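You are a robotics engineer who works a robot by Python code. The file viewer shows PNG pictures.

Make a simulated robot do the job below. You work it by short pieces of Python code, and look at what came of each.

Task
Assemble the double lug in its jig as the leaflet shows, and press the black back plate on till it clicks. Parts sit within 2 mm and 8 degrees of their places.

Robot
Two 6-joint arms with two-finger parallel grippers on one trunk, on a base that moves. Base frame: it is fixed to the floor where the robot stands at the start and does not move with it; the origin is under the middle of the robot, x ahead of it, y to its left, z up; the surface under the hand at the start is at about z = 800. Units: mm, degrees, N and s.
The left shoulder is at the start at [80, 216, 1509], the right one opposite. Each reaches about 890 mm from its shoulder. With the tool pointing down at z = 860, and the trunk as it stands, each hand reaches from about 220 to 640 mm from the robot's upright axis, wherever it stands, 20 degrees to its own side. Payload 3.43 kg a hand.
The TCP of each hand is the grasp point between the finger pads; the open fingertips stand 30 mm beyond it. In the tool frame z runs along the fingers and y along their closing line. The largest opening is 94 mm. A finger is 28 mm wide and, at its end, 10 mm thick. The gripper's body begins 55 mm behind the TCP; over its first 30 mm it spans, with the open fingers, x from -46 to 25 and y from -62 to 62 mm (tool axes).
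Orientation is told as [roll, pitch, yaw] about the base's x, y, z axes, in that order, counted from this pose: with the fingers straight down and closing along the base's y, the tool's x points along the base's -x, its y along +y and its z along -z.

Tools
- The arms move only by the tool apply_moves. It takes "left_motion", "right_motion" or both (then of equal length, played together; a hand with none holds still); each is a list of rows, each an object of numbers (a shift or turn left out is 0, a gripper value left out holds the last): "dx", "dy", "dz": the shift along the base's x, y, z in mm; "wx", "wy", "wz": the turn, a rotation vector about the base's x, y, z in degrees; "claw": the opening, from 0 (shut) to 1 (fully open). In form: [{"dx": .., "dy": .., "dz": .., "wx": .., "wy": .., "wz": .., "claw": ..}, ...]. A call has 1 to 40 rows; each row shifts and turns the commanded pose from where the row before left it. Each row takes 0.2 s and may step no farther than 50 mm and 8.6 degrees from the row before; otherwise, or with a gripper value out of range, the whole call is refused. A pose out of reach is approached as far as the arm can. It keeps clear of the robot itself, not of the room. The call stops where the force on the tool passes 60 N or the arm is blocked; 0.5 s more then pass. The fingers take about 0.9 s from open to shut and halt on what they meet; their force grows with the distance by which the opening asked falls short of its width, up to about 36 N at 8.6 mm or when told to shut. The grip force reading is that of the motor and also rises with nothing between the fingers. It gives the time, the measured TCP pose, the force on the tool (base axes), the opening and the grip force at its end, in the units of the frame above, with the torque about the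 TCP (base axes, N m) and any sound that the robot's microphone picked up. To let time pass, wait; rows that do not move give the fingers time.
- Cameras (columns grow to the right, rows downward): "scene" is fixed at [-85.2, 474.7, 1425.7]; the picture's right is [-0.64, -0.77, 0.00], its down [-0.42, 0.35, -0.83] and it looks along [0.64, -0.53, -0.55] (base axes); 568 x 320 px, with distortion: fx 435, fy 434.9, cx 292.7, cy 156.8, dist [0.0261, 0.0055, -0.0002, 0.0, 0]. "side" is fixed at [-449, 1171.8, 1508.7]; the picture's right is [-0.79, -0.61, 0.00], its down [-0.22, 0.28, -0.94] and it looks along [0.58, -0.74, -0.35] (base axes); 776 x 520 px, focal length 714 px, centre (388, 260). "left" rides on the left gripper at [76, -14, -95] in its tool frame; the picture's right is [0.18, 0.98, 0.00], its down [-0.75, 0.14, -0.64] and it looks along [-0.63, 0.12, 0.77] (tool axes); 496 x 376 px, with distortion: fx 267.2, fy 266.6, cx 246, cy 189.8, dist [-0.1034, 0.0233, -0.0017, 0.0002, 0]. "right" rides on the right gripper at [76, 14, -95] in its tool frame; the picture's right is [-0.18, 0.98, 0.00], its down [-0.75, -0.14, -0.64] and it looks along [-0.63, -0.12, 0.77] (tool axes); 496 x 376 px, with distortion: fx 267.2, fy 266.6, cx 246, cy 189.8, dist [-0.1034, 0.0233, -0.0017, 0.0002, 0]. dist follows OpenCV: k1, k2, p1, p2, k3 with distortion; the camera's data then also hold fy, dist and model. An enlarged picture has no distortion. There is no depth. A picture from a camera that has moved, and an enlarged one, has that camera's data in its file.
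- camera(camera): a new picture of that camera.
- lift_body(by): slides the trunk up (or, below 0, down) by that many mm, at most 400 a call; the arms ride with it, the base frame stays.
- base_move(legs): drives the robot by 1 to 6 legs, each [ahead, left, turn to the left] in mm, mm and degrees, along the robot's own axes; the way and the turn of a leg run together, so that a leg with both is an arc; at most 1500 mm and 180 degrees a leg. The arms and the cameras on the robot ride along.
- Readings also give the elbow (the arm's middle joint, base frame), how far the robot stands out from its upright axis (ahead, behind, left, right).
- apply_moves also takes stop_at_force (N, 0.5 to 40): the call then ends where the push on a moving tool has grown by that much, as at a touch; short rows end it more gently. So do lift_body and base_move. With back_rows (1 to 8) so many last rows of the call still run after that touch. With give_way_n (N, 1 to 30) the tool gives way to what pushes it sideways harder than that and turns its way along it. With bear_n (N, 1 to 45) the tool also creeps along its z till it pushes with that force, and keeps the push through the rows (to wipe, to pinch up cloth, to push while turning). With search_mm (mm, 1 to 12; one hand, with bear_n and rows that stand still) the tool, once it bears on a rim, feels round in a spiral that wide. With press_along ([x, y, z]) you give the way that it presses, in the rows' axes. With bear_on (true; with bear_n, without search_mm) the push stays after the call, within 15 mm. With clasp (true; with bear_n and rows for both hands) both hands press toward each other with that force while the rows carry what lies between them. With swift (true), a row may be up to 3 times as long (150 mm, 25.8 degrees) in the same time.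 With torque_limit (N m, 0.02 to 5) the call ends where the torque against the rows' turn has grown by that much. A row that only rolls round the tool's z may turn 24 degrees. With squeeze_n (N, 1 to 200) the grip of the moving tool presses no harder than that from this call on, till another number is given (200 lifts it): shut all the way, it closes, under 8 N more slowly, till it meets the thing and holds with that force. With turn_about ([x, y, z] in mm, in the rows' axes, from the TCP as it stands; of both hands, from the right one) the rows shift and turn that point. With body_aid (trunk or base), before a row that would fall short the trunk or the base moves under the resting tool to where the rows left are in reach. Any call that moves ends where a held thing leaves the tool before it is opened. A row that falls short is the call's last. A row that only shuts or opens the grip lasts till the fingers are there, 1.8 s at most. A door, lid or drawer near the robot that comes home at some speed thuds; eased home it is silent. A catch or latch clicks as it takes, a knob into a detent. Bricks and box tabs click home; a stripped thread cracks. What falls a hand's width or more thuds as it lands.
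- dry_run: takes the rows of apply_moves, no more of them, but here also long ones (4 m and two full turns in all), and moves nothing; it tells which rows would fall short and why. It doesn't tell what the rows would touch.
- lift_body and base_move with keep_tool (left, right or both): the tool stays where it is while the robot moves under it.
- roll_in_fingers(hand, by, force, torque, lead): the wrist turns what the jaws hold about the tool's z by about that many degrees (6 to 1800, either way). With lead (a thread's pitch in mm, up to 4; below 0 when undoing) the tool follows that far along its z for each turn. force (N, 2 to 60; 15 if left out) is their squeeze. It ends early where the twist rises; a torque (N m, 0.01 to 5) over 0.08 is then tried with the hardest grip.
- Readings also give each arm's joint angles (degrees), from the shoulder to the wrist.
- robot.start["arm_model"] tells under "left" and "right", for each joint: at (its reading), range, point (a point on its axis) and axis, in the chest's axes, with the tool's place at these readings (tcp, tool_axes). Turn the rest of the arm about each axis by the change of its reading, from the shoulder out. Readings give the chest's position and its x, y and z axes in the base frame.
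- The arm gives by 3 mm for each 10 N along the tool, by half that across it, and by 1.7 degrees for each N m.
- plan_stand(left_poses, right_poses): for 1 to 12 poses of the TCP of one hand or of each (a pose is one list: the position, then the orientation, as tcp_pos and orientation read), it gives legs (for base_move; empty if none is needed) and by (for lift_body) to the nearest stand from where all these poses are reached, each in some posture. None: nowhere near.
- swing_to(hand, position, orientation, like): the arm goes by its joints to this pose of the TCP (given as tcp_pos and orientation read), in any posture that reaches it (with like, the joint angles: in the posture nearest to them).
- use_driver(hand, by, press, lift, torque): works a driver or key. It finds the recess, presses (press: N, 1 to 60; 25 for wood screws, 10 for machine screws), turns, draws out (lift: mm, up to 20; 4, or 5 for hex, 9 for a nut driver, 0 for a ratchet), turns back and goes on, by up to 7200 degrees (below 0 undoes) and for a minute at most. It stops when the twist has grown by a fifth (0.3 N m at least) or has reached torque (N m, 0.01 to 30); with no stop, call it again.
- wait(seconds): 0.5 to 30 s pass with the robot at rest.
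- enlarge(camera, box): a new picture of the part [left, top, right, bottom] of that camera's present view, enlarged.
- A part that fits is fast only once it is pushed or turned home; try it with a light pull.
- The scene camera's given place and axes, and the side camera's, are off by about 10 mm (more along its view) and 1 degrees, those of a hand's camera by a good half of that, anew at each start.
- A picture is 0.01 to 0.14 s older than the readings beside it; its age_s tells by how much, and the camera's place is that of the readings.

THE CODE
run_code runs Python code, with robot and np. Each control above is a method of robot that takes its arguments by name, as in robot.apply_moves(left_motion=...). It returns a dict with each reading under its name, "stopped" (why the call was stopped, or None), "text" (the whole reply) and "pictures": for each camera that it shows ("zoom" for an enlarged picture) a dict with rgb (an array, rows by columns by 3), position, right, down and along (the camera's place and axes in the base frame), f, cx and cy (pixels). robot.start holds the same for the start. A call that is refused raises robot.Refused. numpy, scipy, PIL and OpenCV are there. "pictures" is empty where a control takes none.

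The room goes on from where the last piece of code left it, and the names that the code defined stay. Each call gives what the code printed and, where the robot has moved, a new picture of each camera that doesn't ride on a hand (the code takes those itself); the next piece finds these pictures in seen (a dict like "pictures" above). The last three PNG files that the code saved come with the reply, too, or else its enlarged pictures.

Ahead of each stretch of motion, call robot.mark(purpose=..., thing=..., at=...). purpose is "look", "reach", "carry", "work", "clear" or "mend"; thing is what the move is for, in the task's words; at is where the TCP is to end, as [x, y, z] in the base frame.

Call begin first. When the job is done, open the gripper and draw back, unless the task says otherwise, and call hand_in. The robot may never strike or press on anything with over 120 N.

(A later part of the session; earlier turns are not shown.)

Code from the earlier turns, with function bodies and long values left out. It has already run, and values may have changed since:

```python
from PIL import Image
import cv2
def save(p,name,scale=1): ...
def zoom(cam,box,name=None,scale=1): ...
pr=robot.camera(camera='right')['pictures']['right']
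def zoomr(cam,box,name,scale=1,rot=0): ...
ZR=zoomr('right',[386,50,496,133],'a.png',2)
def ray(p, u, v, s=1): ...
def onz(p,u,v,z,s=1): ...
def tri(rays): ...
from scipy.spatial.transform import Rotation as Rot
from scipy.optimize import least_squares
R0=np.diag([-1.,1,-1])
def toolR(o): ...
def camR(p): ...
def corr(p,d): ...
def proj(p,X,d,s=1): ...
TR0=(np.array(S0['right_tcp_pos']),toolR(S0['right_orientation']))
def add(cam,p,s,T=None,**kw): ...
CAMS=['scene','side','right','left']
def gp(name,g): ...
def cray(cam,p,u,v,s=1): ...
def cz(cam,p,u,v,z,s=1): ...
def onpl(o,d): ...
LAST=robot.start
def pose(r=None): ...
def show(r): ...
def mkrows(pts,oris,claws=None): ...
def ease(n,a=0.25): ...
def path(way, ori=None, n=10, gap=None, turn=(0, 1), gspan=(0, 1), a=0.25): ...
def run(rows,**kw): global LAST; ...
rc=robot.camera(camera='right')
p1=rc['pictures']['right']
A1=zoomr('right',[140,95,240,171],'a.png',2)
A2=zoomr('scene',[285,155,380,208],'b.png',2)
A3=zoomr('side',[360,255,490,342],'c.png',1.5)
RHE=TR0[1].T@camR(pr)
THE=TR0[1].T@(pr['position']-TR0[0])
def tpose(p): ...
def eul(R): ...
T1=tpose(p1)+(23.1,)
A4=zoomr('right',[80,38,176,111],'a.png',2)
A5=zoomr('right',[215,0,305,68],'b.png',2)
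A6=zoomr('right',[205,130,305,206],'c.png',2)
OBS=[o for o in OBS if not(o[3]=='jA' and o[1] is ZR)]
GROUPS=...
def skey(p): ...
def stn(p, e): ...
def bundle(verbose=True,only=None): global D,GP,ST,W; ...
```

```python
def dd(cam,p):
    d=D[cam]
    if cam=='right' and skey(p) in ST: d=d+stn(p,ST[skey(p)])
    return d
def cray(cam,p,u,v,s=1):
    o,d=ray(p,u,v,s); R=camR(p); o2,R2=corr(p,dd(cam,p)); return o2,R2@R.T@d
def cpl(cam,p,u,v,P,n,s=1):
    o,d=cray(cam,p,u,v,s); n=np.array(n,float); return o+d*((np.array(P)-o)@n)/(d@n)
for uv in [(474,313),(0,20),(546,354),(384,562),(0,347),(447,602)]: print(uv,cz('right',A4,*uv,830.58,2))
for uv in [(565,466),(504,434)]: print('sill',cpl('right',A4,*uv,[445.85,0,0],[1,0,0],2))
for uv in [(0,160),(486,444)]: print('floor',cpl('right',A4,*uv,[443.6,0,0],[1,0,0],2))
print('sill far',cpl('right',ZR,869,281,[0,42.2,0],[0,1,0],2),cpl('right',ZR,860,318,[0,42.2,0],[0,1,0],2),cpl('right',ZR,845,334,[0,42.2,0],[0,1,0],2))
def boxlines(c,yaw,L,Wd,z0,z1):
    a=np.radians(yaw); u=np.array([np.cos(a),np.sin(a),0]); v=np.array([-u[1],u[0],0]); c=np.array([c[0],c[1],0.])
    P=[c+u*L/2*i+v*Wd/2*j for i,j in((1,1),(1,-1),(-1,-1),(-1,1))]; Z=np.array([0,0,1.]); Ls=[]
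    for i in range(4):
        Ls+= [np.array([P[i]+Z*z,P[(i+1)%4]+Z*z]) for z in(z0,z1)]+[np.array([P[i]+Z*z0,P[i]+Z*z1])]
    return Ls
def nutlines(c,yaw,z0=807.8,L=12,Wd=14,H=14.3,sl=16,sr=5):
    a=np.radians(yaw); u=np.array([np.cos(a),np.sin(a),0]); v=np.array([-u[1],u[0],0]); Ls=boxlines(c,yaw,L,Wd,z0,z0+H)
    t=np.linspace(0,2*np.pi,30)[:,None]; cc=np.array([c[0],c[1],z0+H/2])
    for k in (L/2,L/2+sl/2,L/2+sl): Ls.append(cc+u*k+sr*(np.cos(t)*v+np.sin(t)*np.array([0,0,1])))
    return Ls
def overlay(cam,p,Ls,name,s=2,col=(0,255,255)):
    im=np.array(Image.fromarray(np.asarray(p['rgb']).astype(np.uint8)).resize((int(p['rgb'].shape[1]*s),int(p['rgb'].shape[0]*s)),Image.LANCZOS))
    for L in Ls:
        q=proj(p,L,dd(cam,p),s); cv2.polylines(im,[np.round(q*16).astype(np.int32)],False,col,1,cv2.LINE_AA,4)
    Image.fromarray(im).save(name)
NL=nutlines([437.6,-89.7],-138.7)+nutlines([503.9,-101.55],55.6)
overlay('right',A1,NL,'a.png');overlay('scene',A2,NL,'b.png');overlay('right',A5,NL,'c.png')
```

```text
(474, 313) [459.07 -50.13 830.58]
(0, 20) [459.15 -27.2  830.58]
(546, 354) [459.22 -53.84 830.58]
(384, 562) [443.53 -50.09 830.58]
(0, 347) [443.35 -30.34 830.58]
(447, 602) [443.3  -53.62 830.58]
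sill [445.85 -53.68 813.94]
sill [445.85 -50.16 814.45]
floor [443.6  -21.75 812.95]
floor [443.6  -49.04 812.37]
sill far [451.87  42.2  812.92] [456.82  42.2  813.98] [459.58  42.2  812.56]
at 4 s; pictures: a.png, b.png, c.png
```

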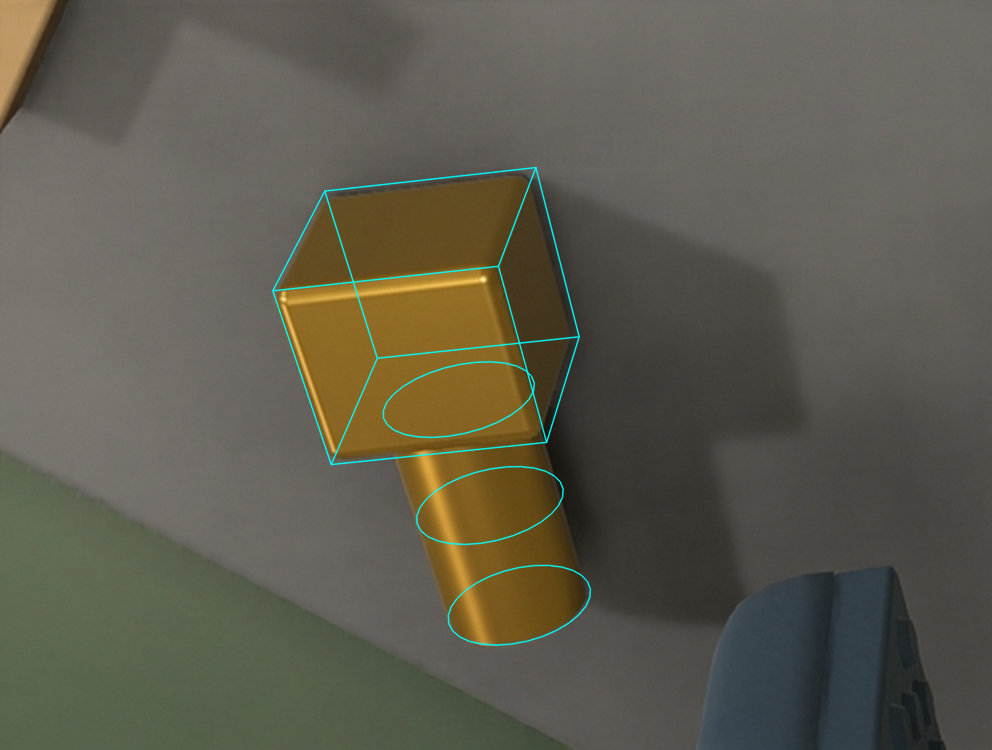

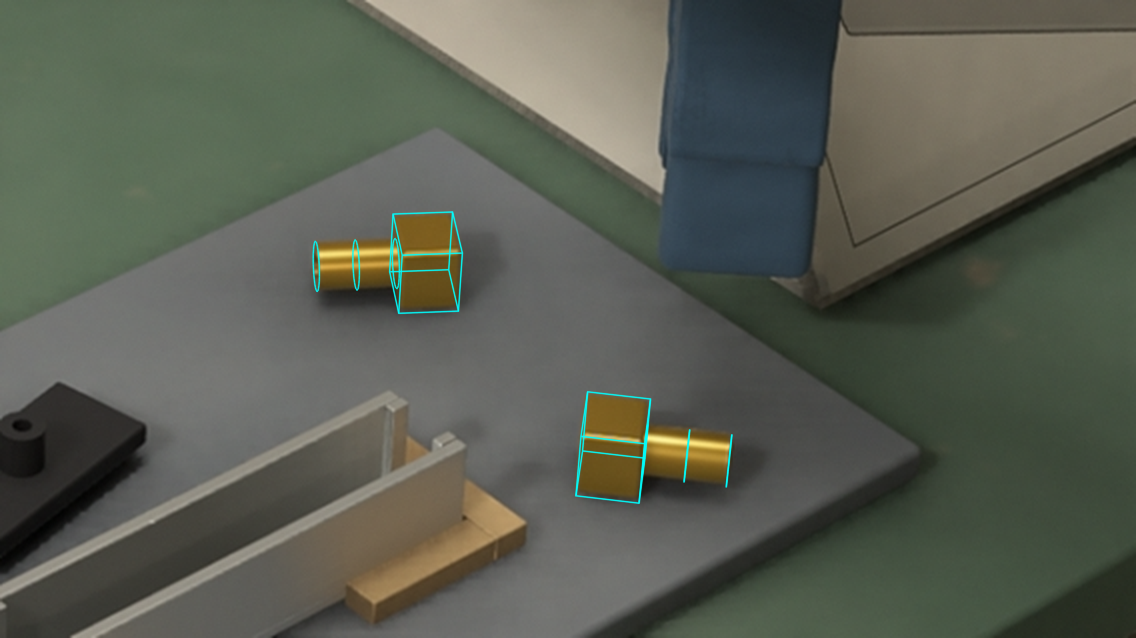

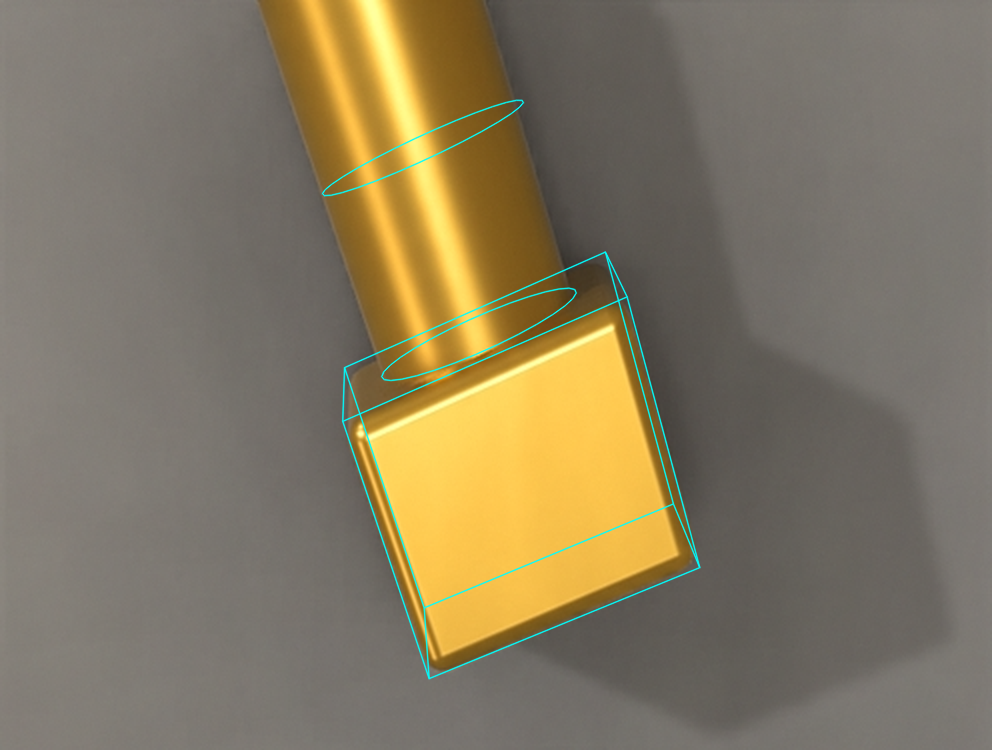

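```python
CMD=[np.array([453,-134.6,872.]),toolR([0,0,-134.7])]
def pose(r=None): return CMD[0].copy(),CMD[1].copy()
def show(r):
    print({k.replace('right_',''):r[k] for k in r if (k.startswith('right_') and k not in('right_elbow',)) or k in('stopped','time')})
    extra=[l for l in r['text'].split('\n') if not l.startswith(('left_','right_','chest','trunk','robot x','stands','time'))]
    if extra: print(extra)
def look():
    global PIC,TM
    PIC=robot.camera(camera='right')['pictures']['right']; TM=tpose(PIC)
    print('meas',TM[0],eul(TM[1]),'cmd',CMD[0],eul(CMD[1])); return PIC
def run(rows,**kw):
    global LAST
    LAST=robot.apply_moves(right_motion=rows,**kw); show(LAST)
    for w in rows:
        CMD[0]=CMD[0]+[w.get(k,0) for k in('dx','dy','dz')]
        CMD[1]=Rot.from_rotvec(np.radians([w.get(k,0) for k in('wx','wy','wz')])).as_matrix()@CMD[1]
    if LAST['stopped']:
        CMD[0]=np.array(LAST['right_tcp_pos'],float); CMD[1]=toolR(LAST['right_orientation'])
    return LAST
def dirv(a): return np.array([np.cos(np.radians(a)),np.sin(np.radians(a)),0])
gA=np.array([437.6,-89.7,840.8])+26.75*dirv(-138.7)
robot.mark(purpose='reach',thing='first brass nut',at=gA.tolist())
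Z=np.array([0,0,1.])
run(path([gA+31*Z,gA+24*Z,gA+4*Z,gA],[0,0,-138.7],n=8,turn=(0,.6),a=.35))
```

```text
{'stopped': None, 'time': 6.2, 'tcp_pos': [415.5, -107.5, 839.7], 'orientation': [0.1, 0.0, -138.6], 'ft_force': [-0.7, 0.1, 0.0], 'wrist_torque': [-0.02, -0.04, 0.03], 'finger_gap': 23.1, 'grip_force': 0.1, 'joint angles': [-17.8, 2.1, 0.0, 75.9, 0.1, -77.8, 156.4]}
["right joints allow a turn about the tool's z of: [10.0, -320.0]"]
at 6 s; pictures: scene, side
```

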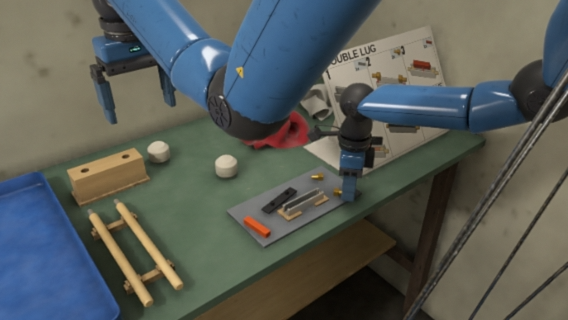

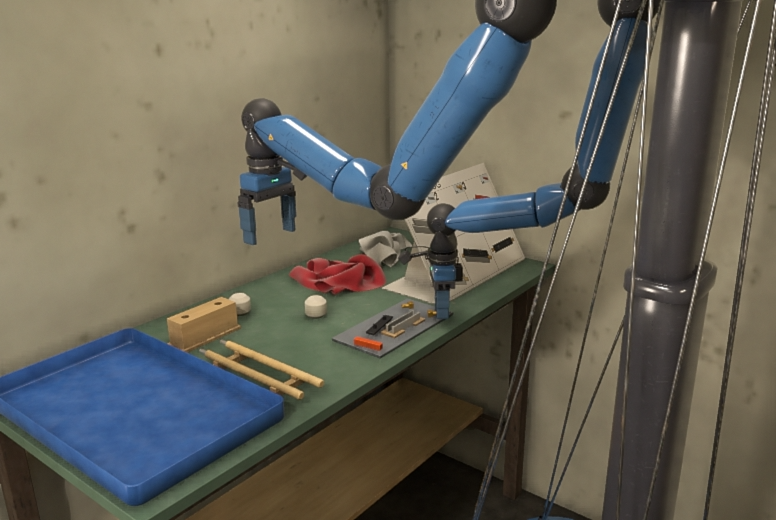

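```python
p2=look(); T2=TM+(LAST['right_finger_gap'],)
B1=zoomr('right',[195,95,315,186],'a.png',2)
B2=zoomr('scene',[295,165,390,218],'b.png',2)
overlay('right',B1,nutlines([437.6,-89.7],-138.7,808,H=14),'a.png')
```

```text
meas [ 417.12 -107.62  839.32] [  -0.14    0.08 -138.65] cmd [ 417.5  -107.36  840.8 ] [   0.     0.  -138.7]
at 6 s; pictures: b.png, a.png
```

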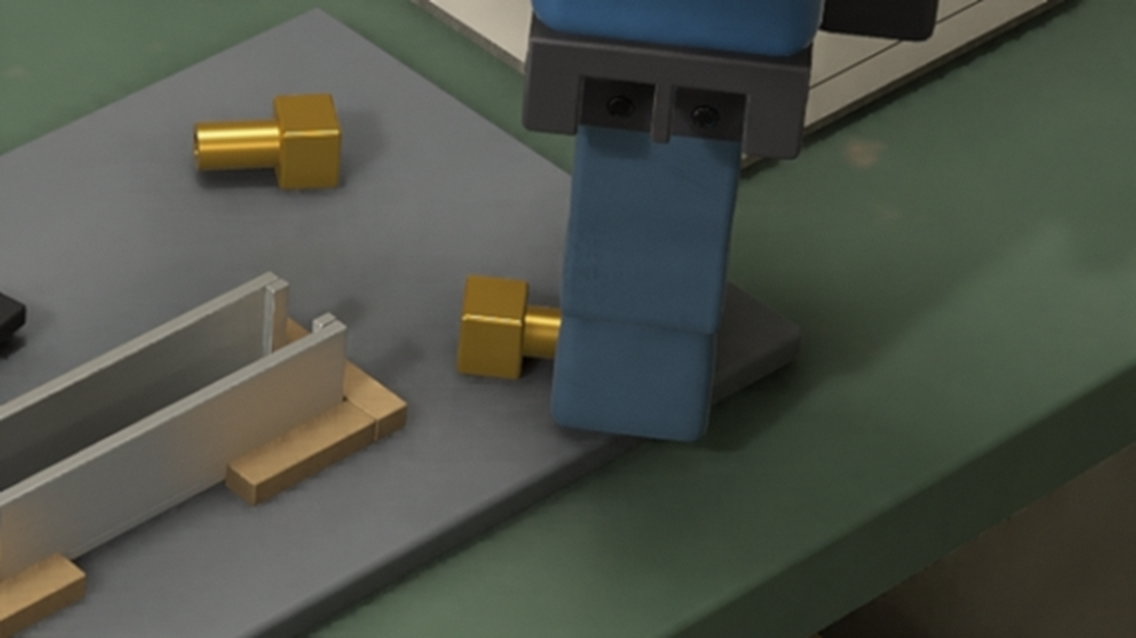

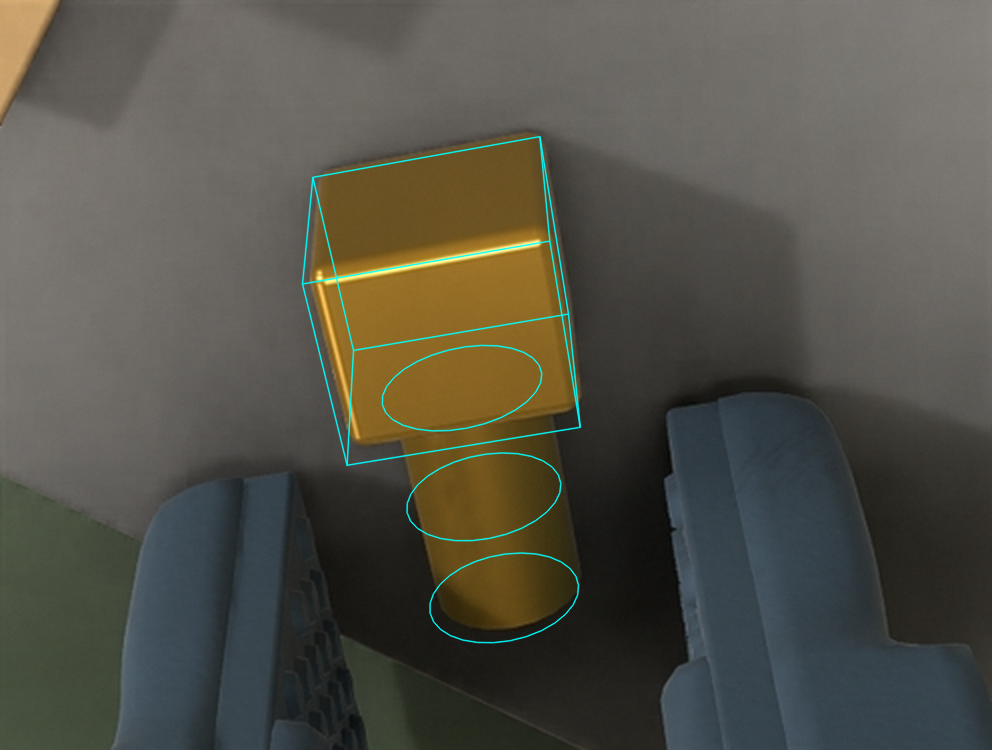

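```python
run([dict(claw=0.0)],squeeze_n=20)
```

```text
{'stopped': None, 'time': 7.6, 'tcp_pos': [416.0, -107.6, 839.9], 'orientation': [0.1, 0.0, -138.6], 'ft_force': [-0.8, 0.4, 1.2], 'mean force': [-0.35, -0.1, 0.18], 'wrist_torque': [0.0, -0.04, 0.0], 'finger_gap': 8.3, 'grip_force': 21.2, 'joint angles': [-17.7, 2.2, 0.0, 75.8, 0.1, -77.9, 156.4]}
["right joints allow a turn about the tool's z of: [10.0, -320.0]"]
at 8 s; pictures: scene, side
```

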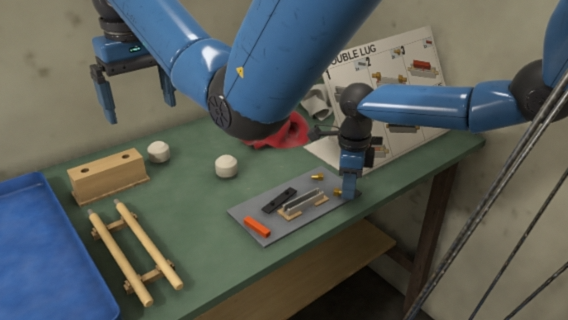

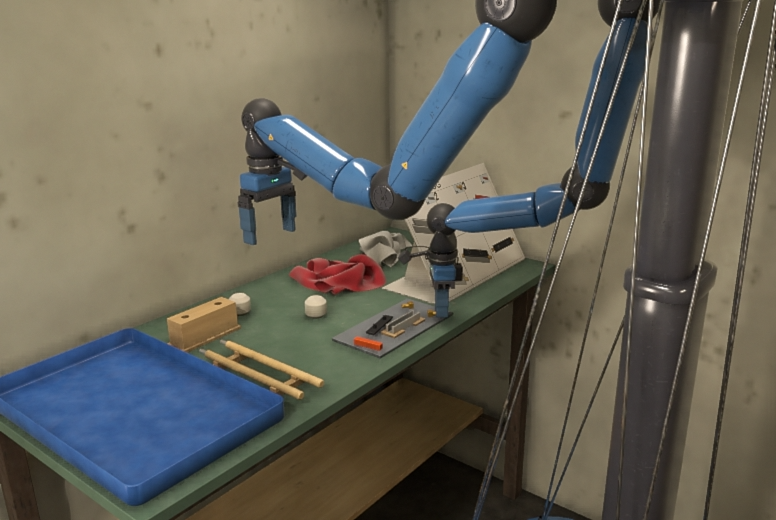

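```python
p3=look(); T3=TM+(LAST['right_finger_gap'],)
C1=zoomr('right',[195,95,315,186],'a.png',2)
C2=zoomr('scene',[295,165,390,218],'b.png',2)
C3=zoomr('right',[100,0,230,98],'c.png',2)
overlay('right',C1,nutlines([437.6,-89.7],-138.7,808,H=14),'a.png')
```

```text
meas [ 417.56 -107.73  839.47] [  -0.17    0.06 -138.64] cmd [ 417.5  -107.36  840.8 ] [   0.     0.  -138.7]
at 8 s; pictures: b.png, c.png, a.png
```

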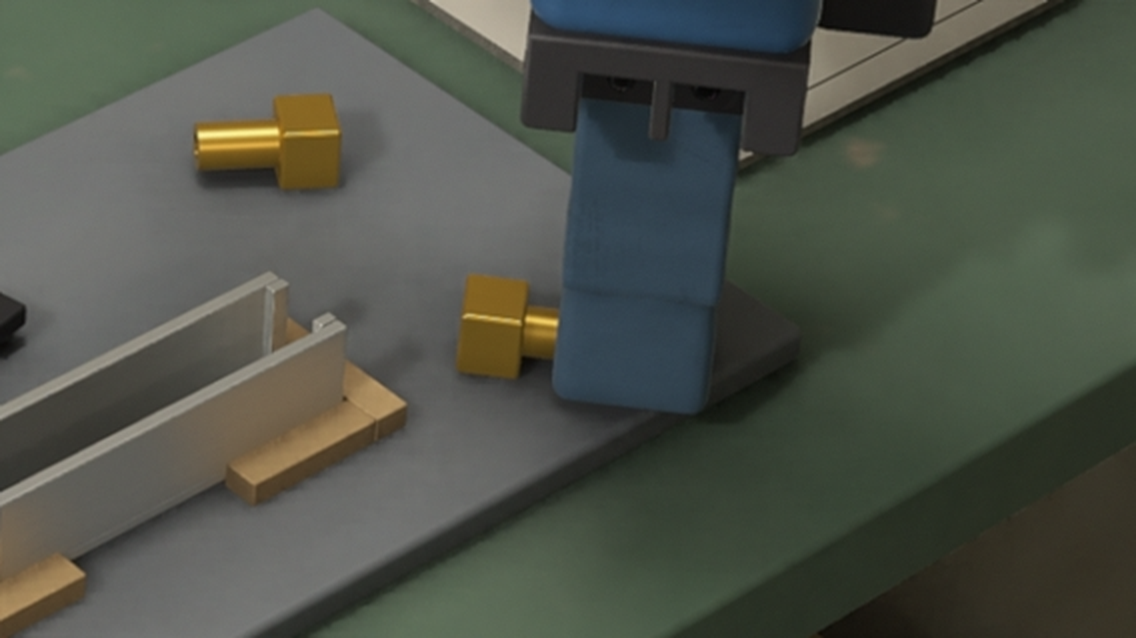

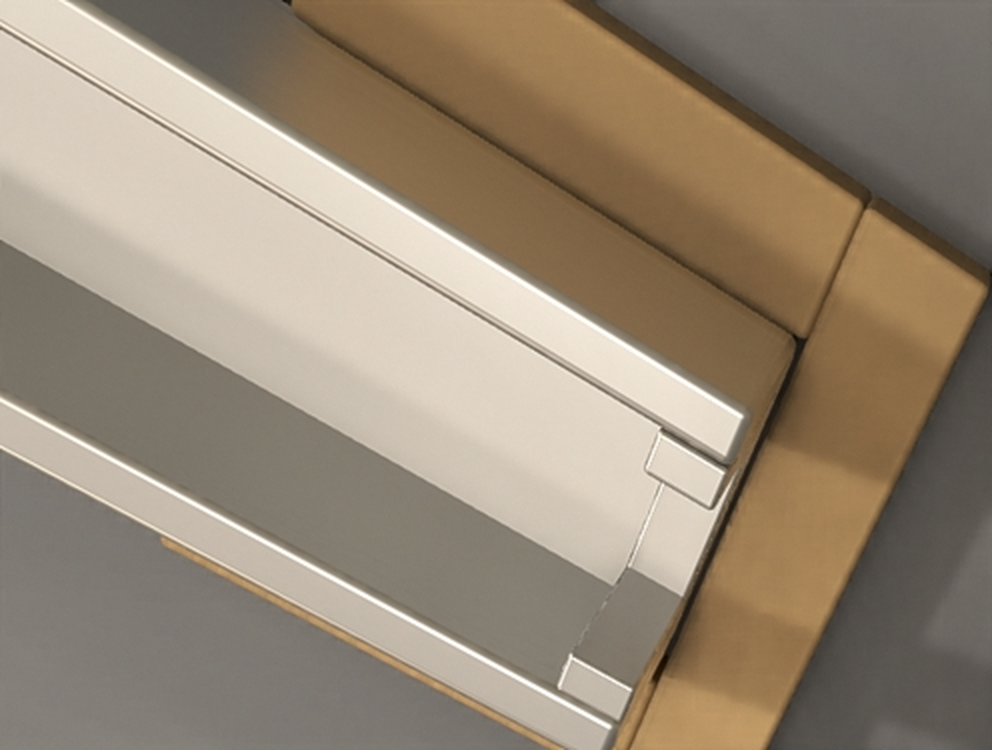

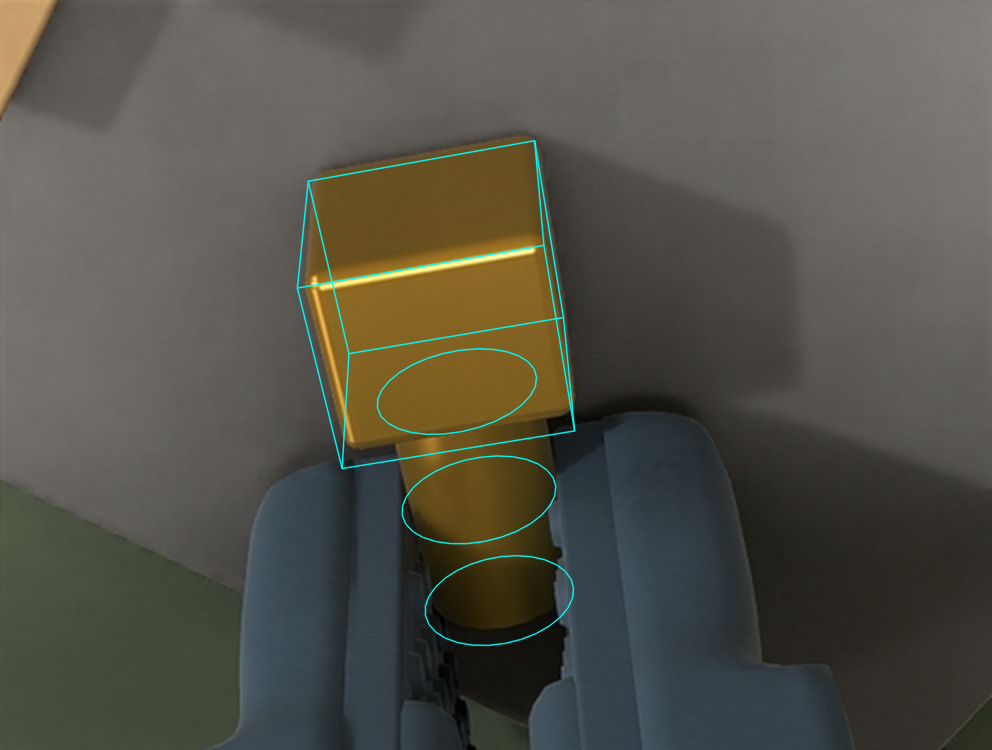

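```python
hA_=np.array([451.3,-69.6,866.5])
robot.mark(purpose='carry',thing='first brass nut',at=[451.3,-71,845.3])
p0=CMD[0].copy()
run(path([p0+25*Z,p0+45*Z,hA_+14*Z,hA_],[0,0,-90],n=12,turn=(.12,.95),a=.3))
```

```text
{'stopped': None, 'time': 10.3, 'tcp_pos': [450.4, -70.6, 865.5], 'orientation': [0.0, -0.1, -90.2], 'ft_force': [-0.2, 0.5, 0.1], 'wrist_torque': [-0.01, 0.0, -0.02], 'finger_gap': 8.3, 'grip_force': 21.0, 'joint angles': [-21.6, 8.5, 0.0, 72.8, -0.2, -81.3, 111.7]}
["right joints allow a turn about the tool's z of: [60.0, -280.0]"]
at 10 s; pictures: scene, side
```

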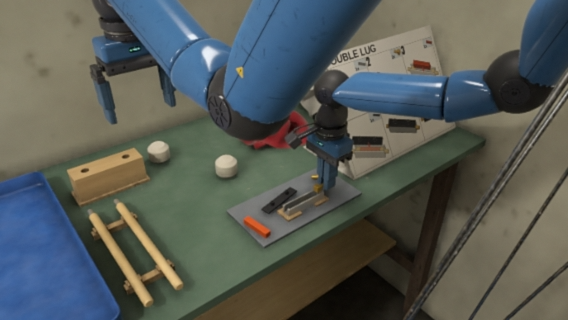

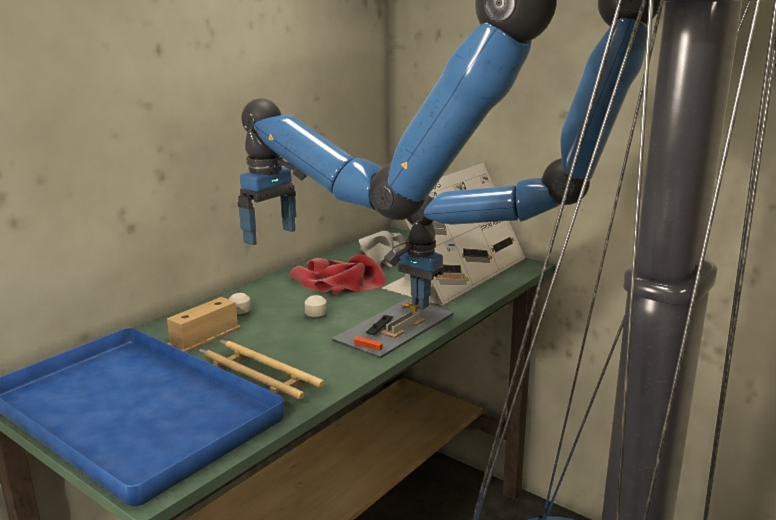

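```python
p4=look(); T4=TM+(LAST['right_finger_gap'],)
E1=zoomr('right',[195,90,315,181],'a.png',2)
E2=zoomr('scene',[275,160,370,213],'b.png',2)
E3=zoomr('right',[130,0,360,174],'c.png',2)
```

```text
meas [450.79 -70.64 865.52] [ -0.13  -0.21 -90.07] cmd [451.3 -69.6 866.5] [  0.   0. -90.]
at 10 s; pictures: a.png, b.png, c.png
```

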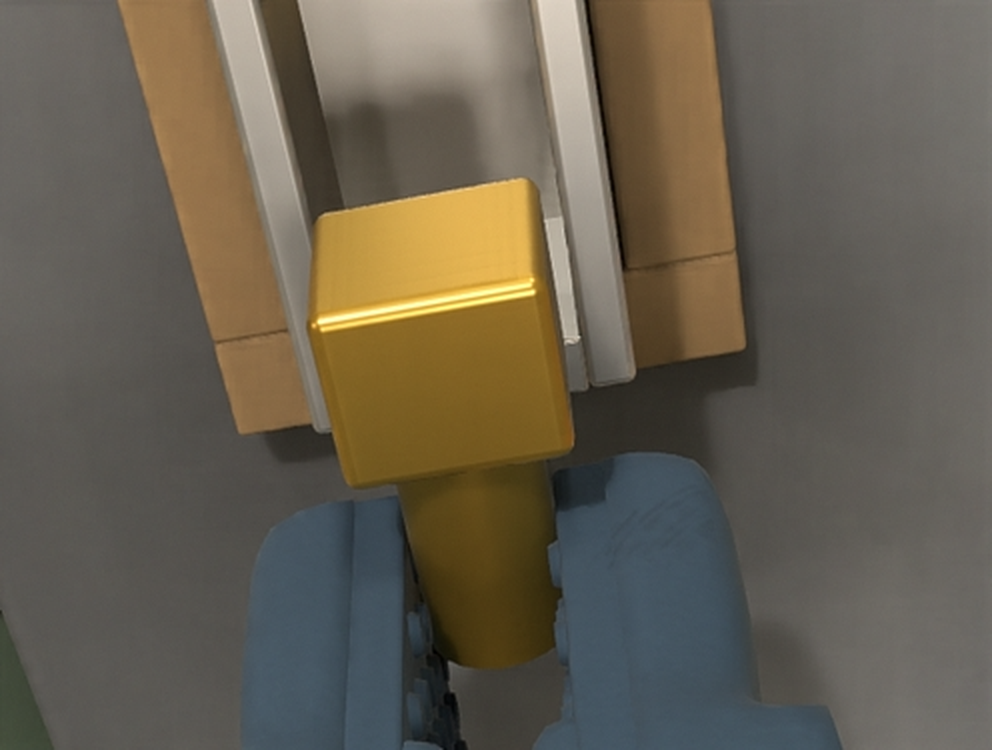

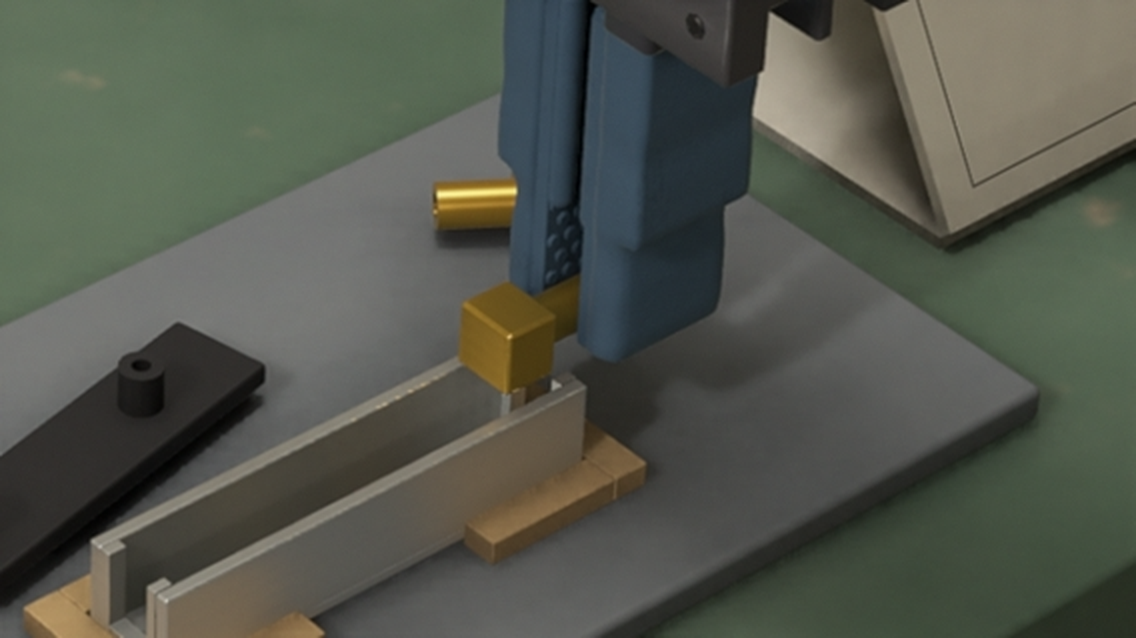

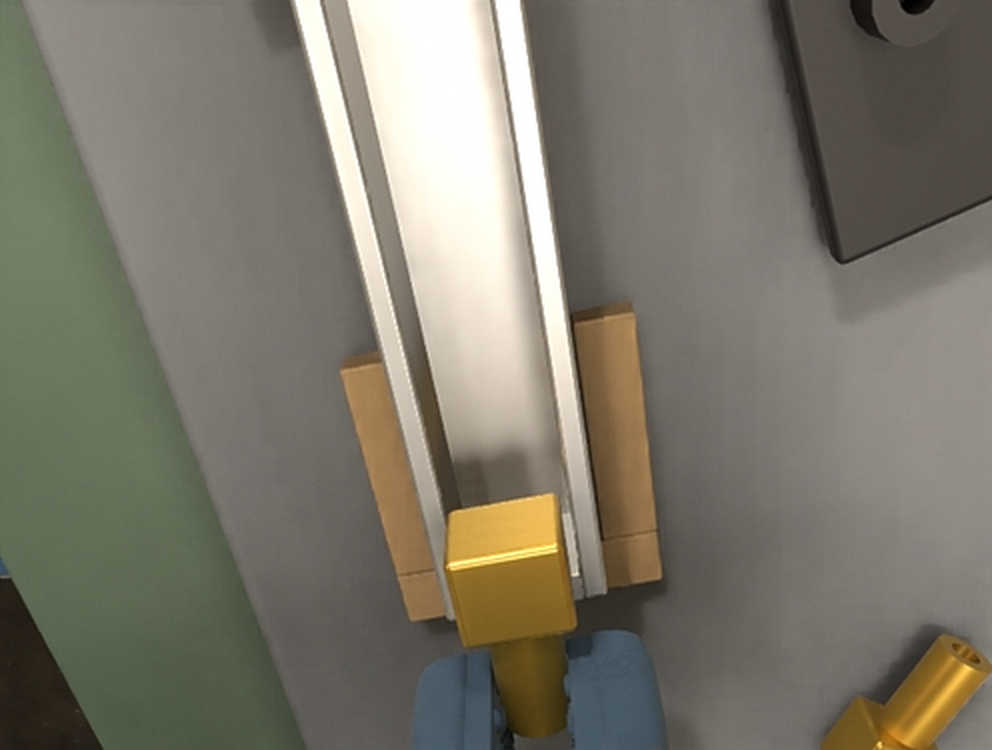

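```python
def houselines(c=(451.3,-3.9),yaw=90,zt=830.6):
    u=dirv(yaw); v=dirv(yaw+90); c3=np.array([c[0],c[1],0.])
    Ls=boxlines(c,yaw,100,21.4,zt,zt)+boxlines(c,yaw,92.2,15.4,812.5,zt)
    for i in(1,-1):
        for j in (1,-1): Ls+=boxlines(c3+u*48.05*i+v*6.55*j,yaw,3.9,2.3,zt,zt)
    return Ls
for uv in [(314,433),(636,379),(590,386),(581,341),(207,0),(254,0),(535,0),(585,0)]: print(uv,cz('right',E1,*uv,830.6,2))
q=np.array([cz('right',E1,*uv,847.4,2) for uv in [(309,327),(545,285),(575,450),(347,490)]]);print(q,q.mean(0))
q2=np.array([cz('right',E1,*uv,833.7,2) for uv in [(316,215),(536,175)]]);print(q2,q2.mean(0))
print([cz('right',E1,*uv,840.5,2) for uv in [(398,486),(547,462)]])
print(TM[0]+TM[1]@[13.75,0,30])
NL=nutlines(q.mean(0),-90,833.5,H=14)
overlay('right',E1,NL+houselines(),'a.png');overlay('scene',E2,NL+houselines(),'b.png')
```

```text
(314, 433) [440.12 -54.03 830.6 ]
(636, 379) [461.97 -54.06 830.6 ]
(590, 386) [458.9  -54.01 830.6 ]
(581, 341) [458.78 -50.63 830.6 ]
(207, 0) [440.31 -24.62 830.6 ]
(254, 0) [443.02 -25.14 830.6 ]
(535, 0) [459.25 -28.25 830.6 ]
(585, 0) [462.14 -28.8  830.6 ]
[[444.13 -38.   847.4 ]
 [457.63 -37.96 847.4 ]
 [457.77 -48.69 847.4 ]
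 [444.   -48.85 847.4 ]] [450.88 -43.38 847.4 ]
[[444.1  -37.52 833.7 ]
 [457.73 -37.52 833.7 ]] [450.92 -37.52 833.7 ]
[array([446.16, -53.25, 840.5 ]), array([455.7, -53.3, 840.5])]
[450.73 -57.   835.47]
at 10 s; pictures: a.png, b.png
```

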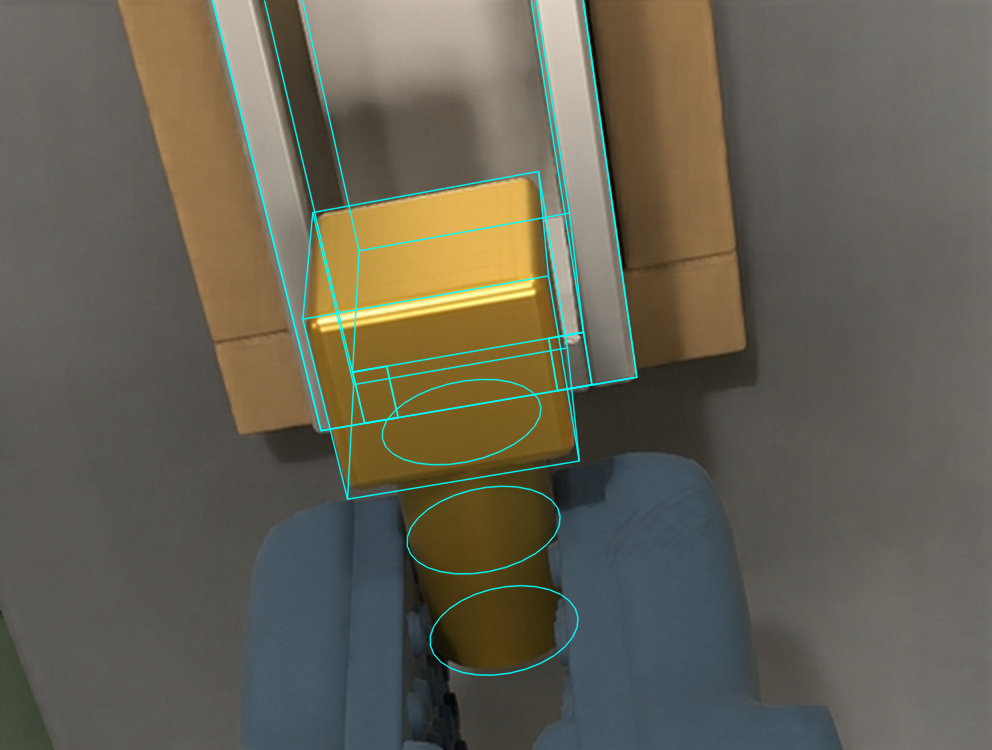

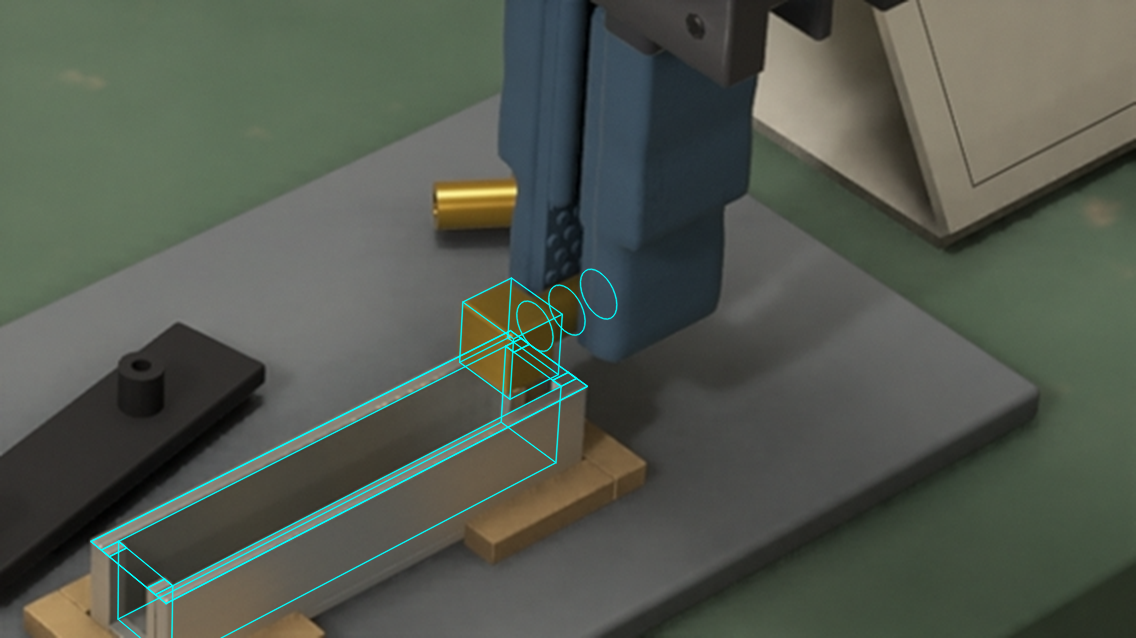

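```python
run([dict(dx=.2,dy=.5,dz=-1.5),dict(dz=-3),dict(dz=-4),dict(dz=-4),dict(dz=-4),dict(dz=-2.5,dy=-.4),dict(dz=-1.2,dy=-.6)],stop_at_force=5)
```

```text
{'stopped': None, 'time': 12.2, 'tcp_pos': [450.8, -70.2, 846.0], 'orientation': [0.0, -0.1, -90.1], 'ft_force': [0.6, -0.7, -0.4], 'wrist_torque': [0.0, 0.01, 0.04], 'finger_gap': 8.3, 'grip_force': 21.3, 'joint angles': [-21.5, 9.5, 0.0, 67.7, -0.2, -77.2, 111.7]}
["right joints allow a turn about the tool's z of: [60.0, -280.0]"]
at 12 s; pictures: scene, side
```

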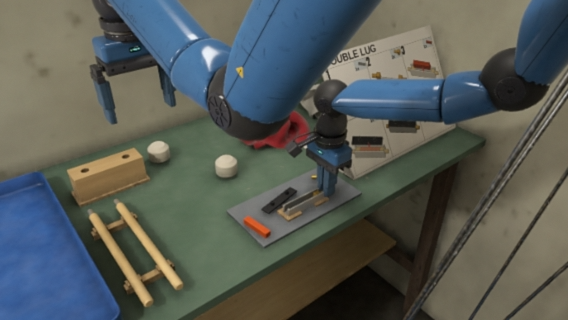

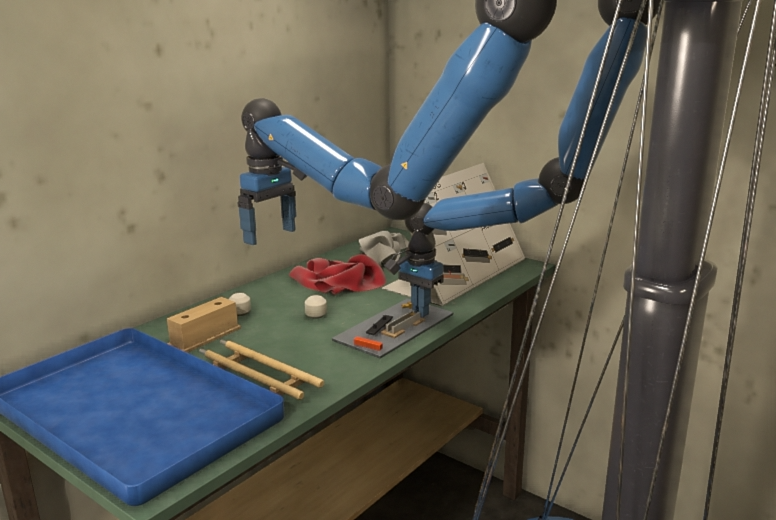

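```python
p5=look()
E1=zoomr('right',[195,90,315,181],'a.png',2)
E2=zoomr('scene',[275,160,370,213],'b.png',2)
```

```text
meas [450.03 -69.9  845.23] [ -0.11  -0.22 -90.28] cmd [451.5 -70.1 846.3] [  0.   0. -90.]
at 12 s; pictures: a.png, b.png
```

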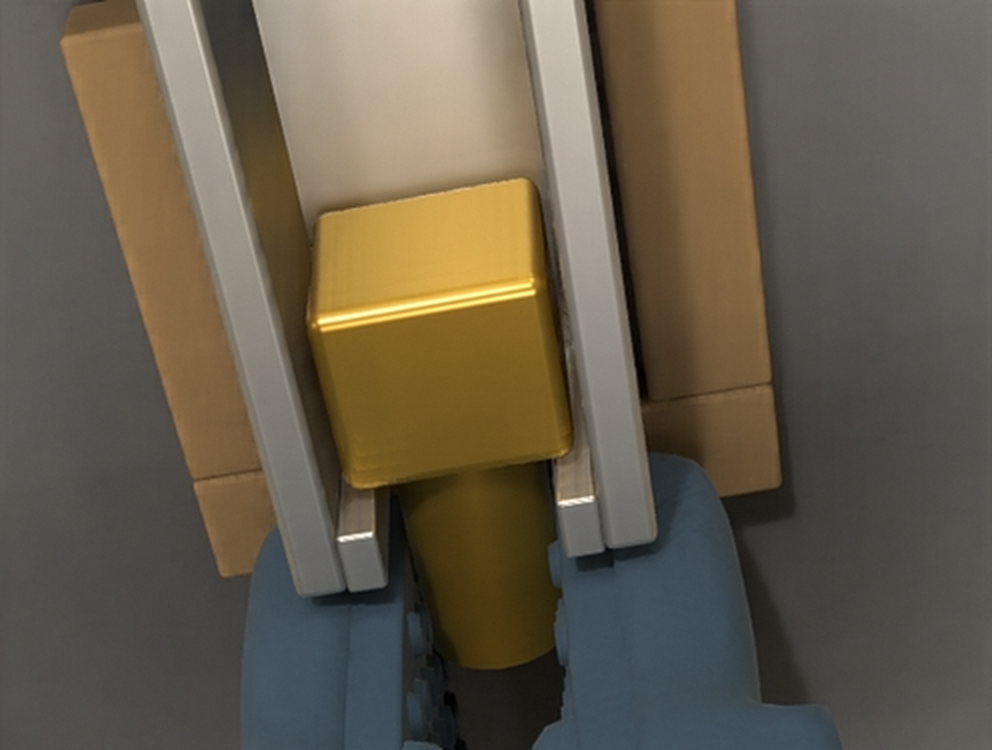

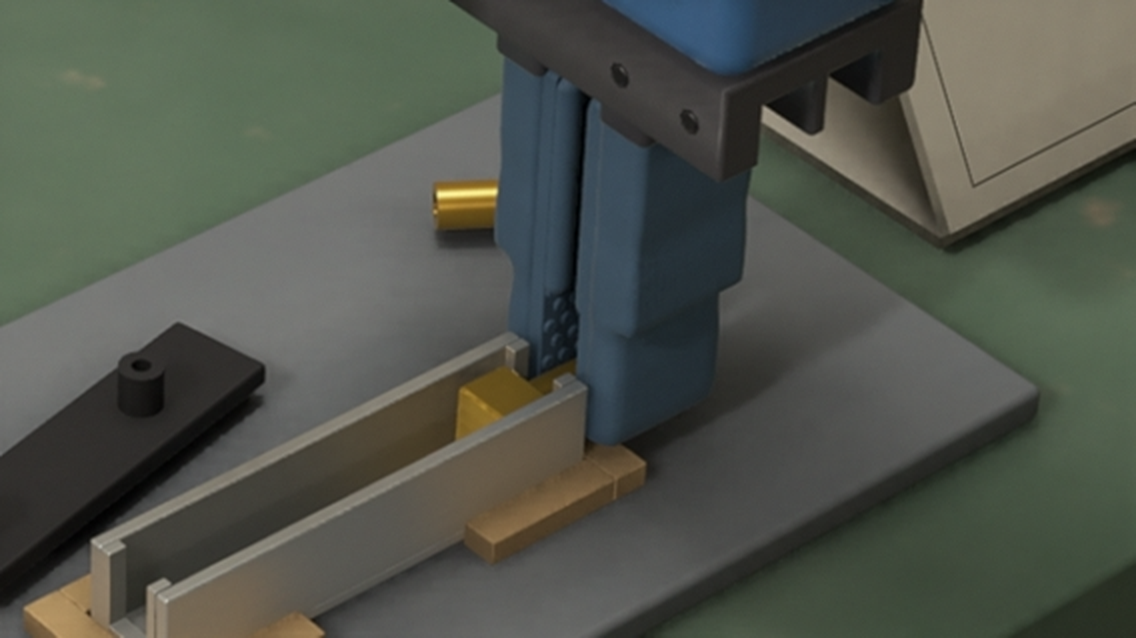

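```python
for uv in [(298,597),(658,542),(337,539),(377,534),(558,502),(595,496),(387,587),(568,556)]: print(uv,cz('right',E1,*uv,830.6,2))
zb=TM[0][2]-32
q=np.array([cz('right',E1,*uv,zb+13.9,2) for uv in [(309,327),(545,285),(575,450),(347,490)]]);print(q,q.mean(0))
add('right',E1,2,hA=(298,597),hB=(658,542),pA=(377,534),pB=(558,502),pA2=(387,587),pB2=(568,556))
add('right',C3,2,hB=(750,413),pA=(570,655),pB=(645,470),pA2=(632,689),pB2=(712,509),jB=(987,286))
```

```text
(298, 597) [439.4  -52.73 830.6 ]
(658, 542) [461.11 -52.98 830.6 ]
(337, 539) [442.59 -49.16 830.6 ]
(377, 534) [444.97 -49.28 830.6 ]
(558, 502) [455.74 -49.15 830.6 ]
(595, 496) [457.91 -49.15 830.6 ]
(387, 587) [444.79 -53.05 830.6 ]
(568, 556) [455.76 -52.94 830.6 ]
[[443.51 -37.23 827.13]
 [457.01 -37.24 827.13]
 [457.1  -47.97 827.13]
 [443.33 -48.07 827.13]] [450.24 -42.63 827.13]
at 12 s; pictures: none, as the robot has not moved
```

```python
run([dict(dy=-.6,dz=-.7),dict(claw=22/94)])
gB=np.array([503.9,-101.55,840.8])+26.5*dirv(55.6)
robot.mark(purpose='clear',thing='first brass nut',at=(CMD[0]+26*Z).tolist())
run(path([CMD[0]+26*Z+[0,-2,0]],n=3))
robot.mark(purpose='reach',thing='second brass nut',at=gB.tolist())
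rows=path([CMD[0]+[8,-6,14],gB+42*Z,gB+22*Z],[0,0,55.6],n=21,gap=24,a=.15)
print(robot.dry_run(right_motion=rows)['text'])
run(rows)
```

```text
{'stopped': None, 'time': 13.1, 'tcp_pos': [450.2, -70.4, 845.5], 'orientation': [0.0, -0.1, -90.1], 'ft_force': [0.9, -0.1, 0.2], 'wrist_torque': [0.02, 0.01, 0.0], 'finger_gap': 22.4, 'grip_force': 0.0, 'joint angles': [-21.5, 9.6, 0.0, 67.5, -0.2, -77.0, 111.7]}
["right joints allow a turn about the tool's z of: [60.0, -280.0]"]
{'stopped': None, 'time': 14.1, 'tcp_pos': [451.2, -72.7, 871.4], 'orientation': [0.0, -0.1, -90.1], 'ft_force': [-0.2, 0.1, 0.0], 'wrist_torque': [-0.02, 0.0, -0.01], 'finger_gap': 22.4, 'grip_force': 0.1, 'joint angles': [-21.3, 8.0, 0.0, 74.3, -0.2, -82.2, 111.4]}
["right joints allow a turn about the tool's z of: [60.0, -280.0]"]
every row is in reach
{'stopped': None, 'time': 18.6, 'tcp_pos': [518.4, -78.8, 860.7], 'orientation': [0.2, 0.0, 55.7], 'ft_force': [0.2, -0.2, 0.7], 'wrist_torque': [0.01, 0.02, 0.01], 'finger_gap': 22.4, 'grip_force': 0.0, 'joint angles': [-17.2, 20.2, 0.0, 55.5, 0.1, -75.8, -38.4]}
["right joints allow a turn about the tool's z of: [210.0, -130.0]"]
at 19 s; pictures: scene, side
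```

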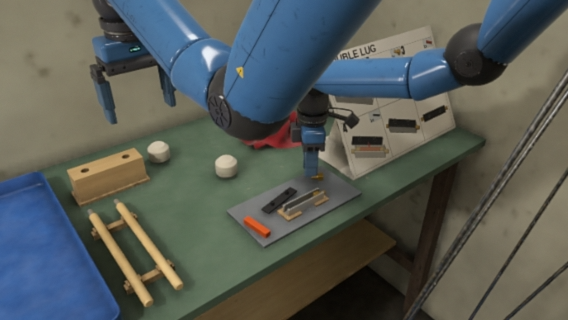

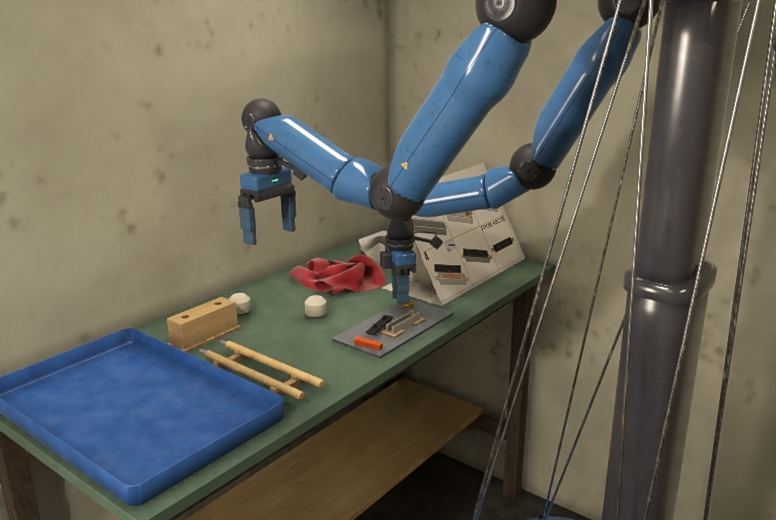

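```python
p6=look(); save(p6,'c.png',2)
H1=zoomr('right',[200,80,320,171],'a.png',2)
H2=zoomr('scene',[275,160,370,213],'b.png',2)
NL=nutlines([503.9,-101.55],55.6,808,H=14)
overlay('right',H1,NL,'a.png')
```

```text
meas [517.98 -79.68 861.29] [-0.13  0.03 55.64] cmd [518.87 -79.68 862.8 ] [ 0.   0.  55.6]
at 19 s; pictures: c.png, b.png, a.png
```

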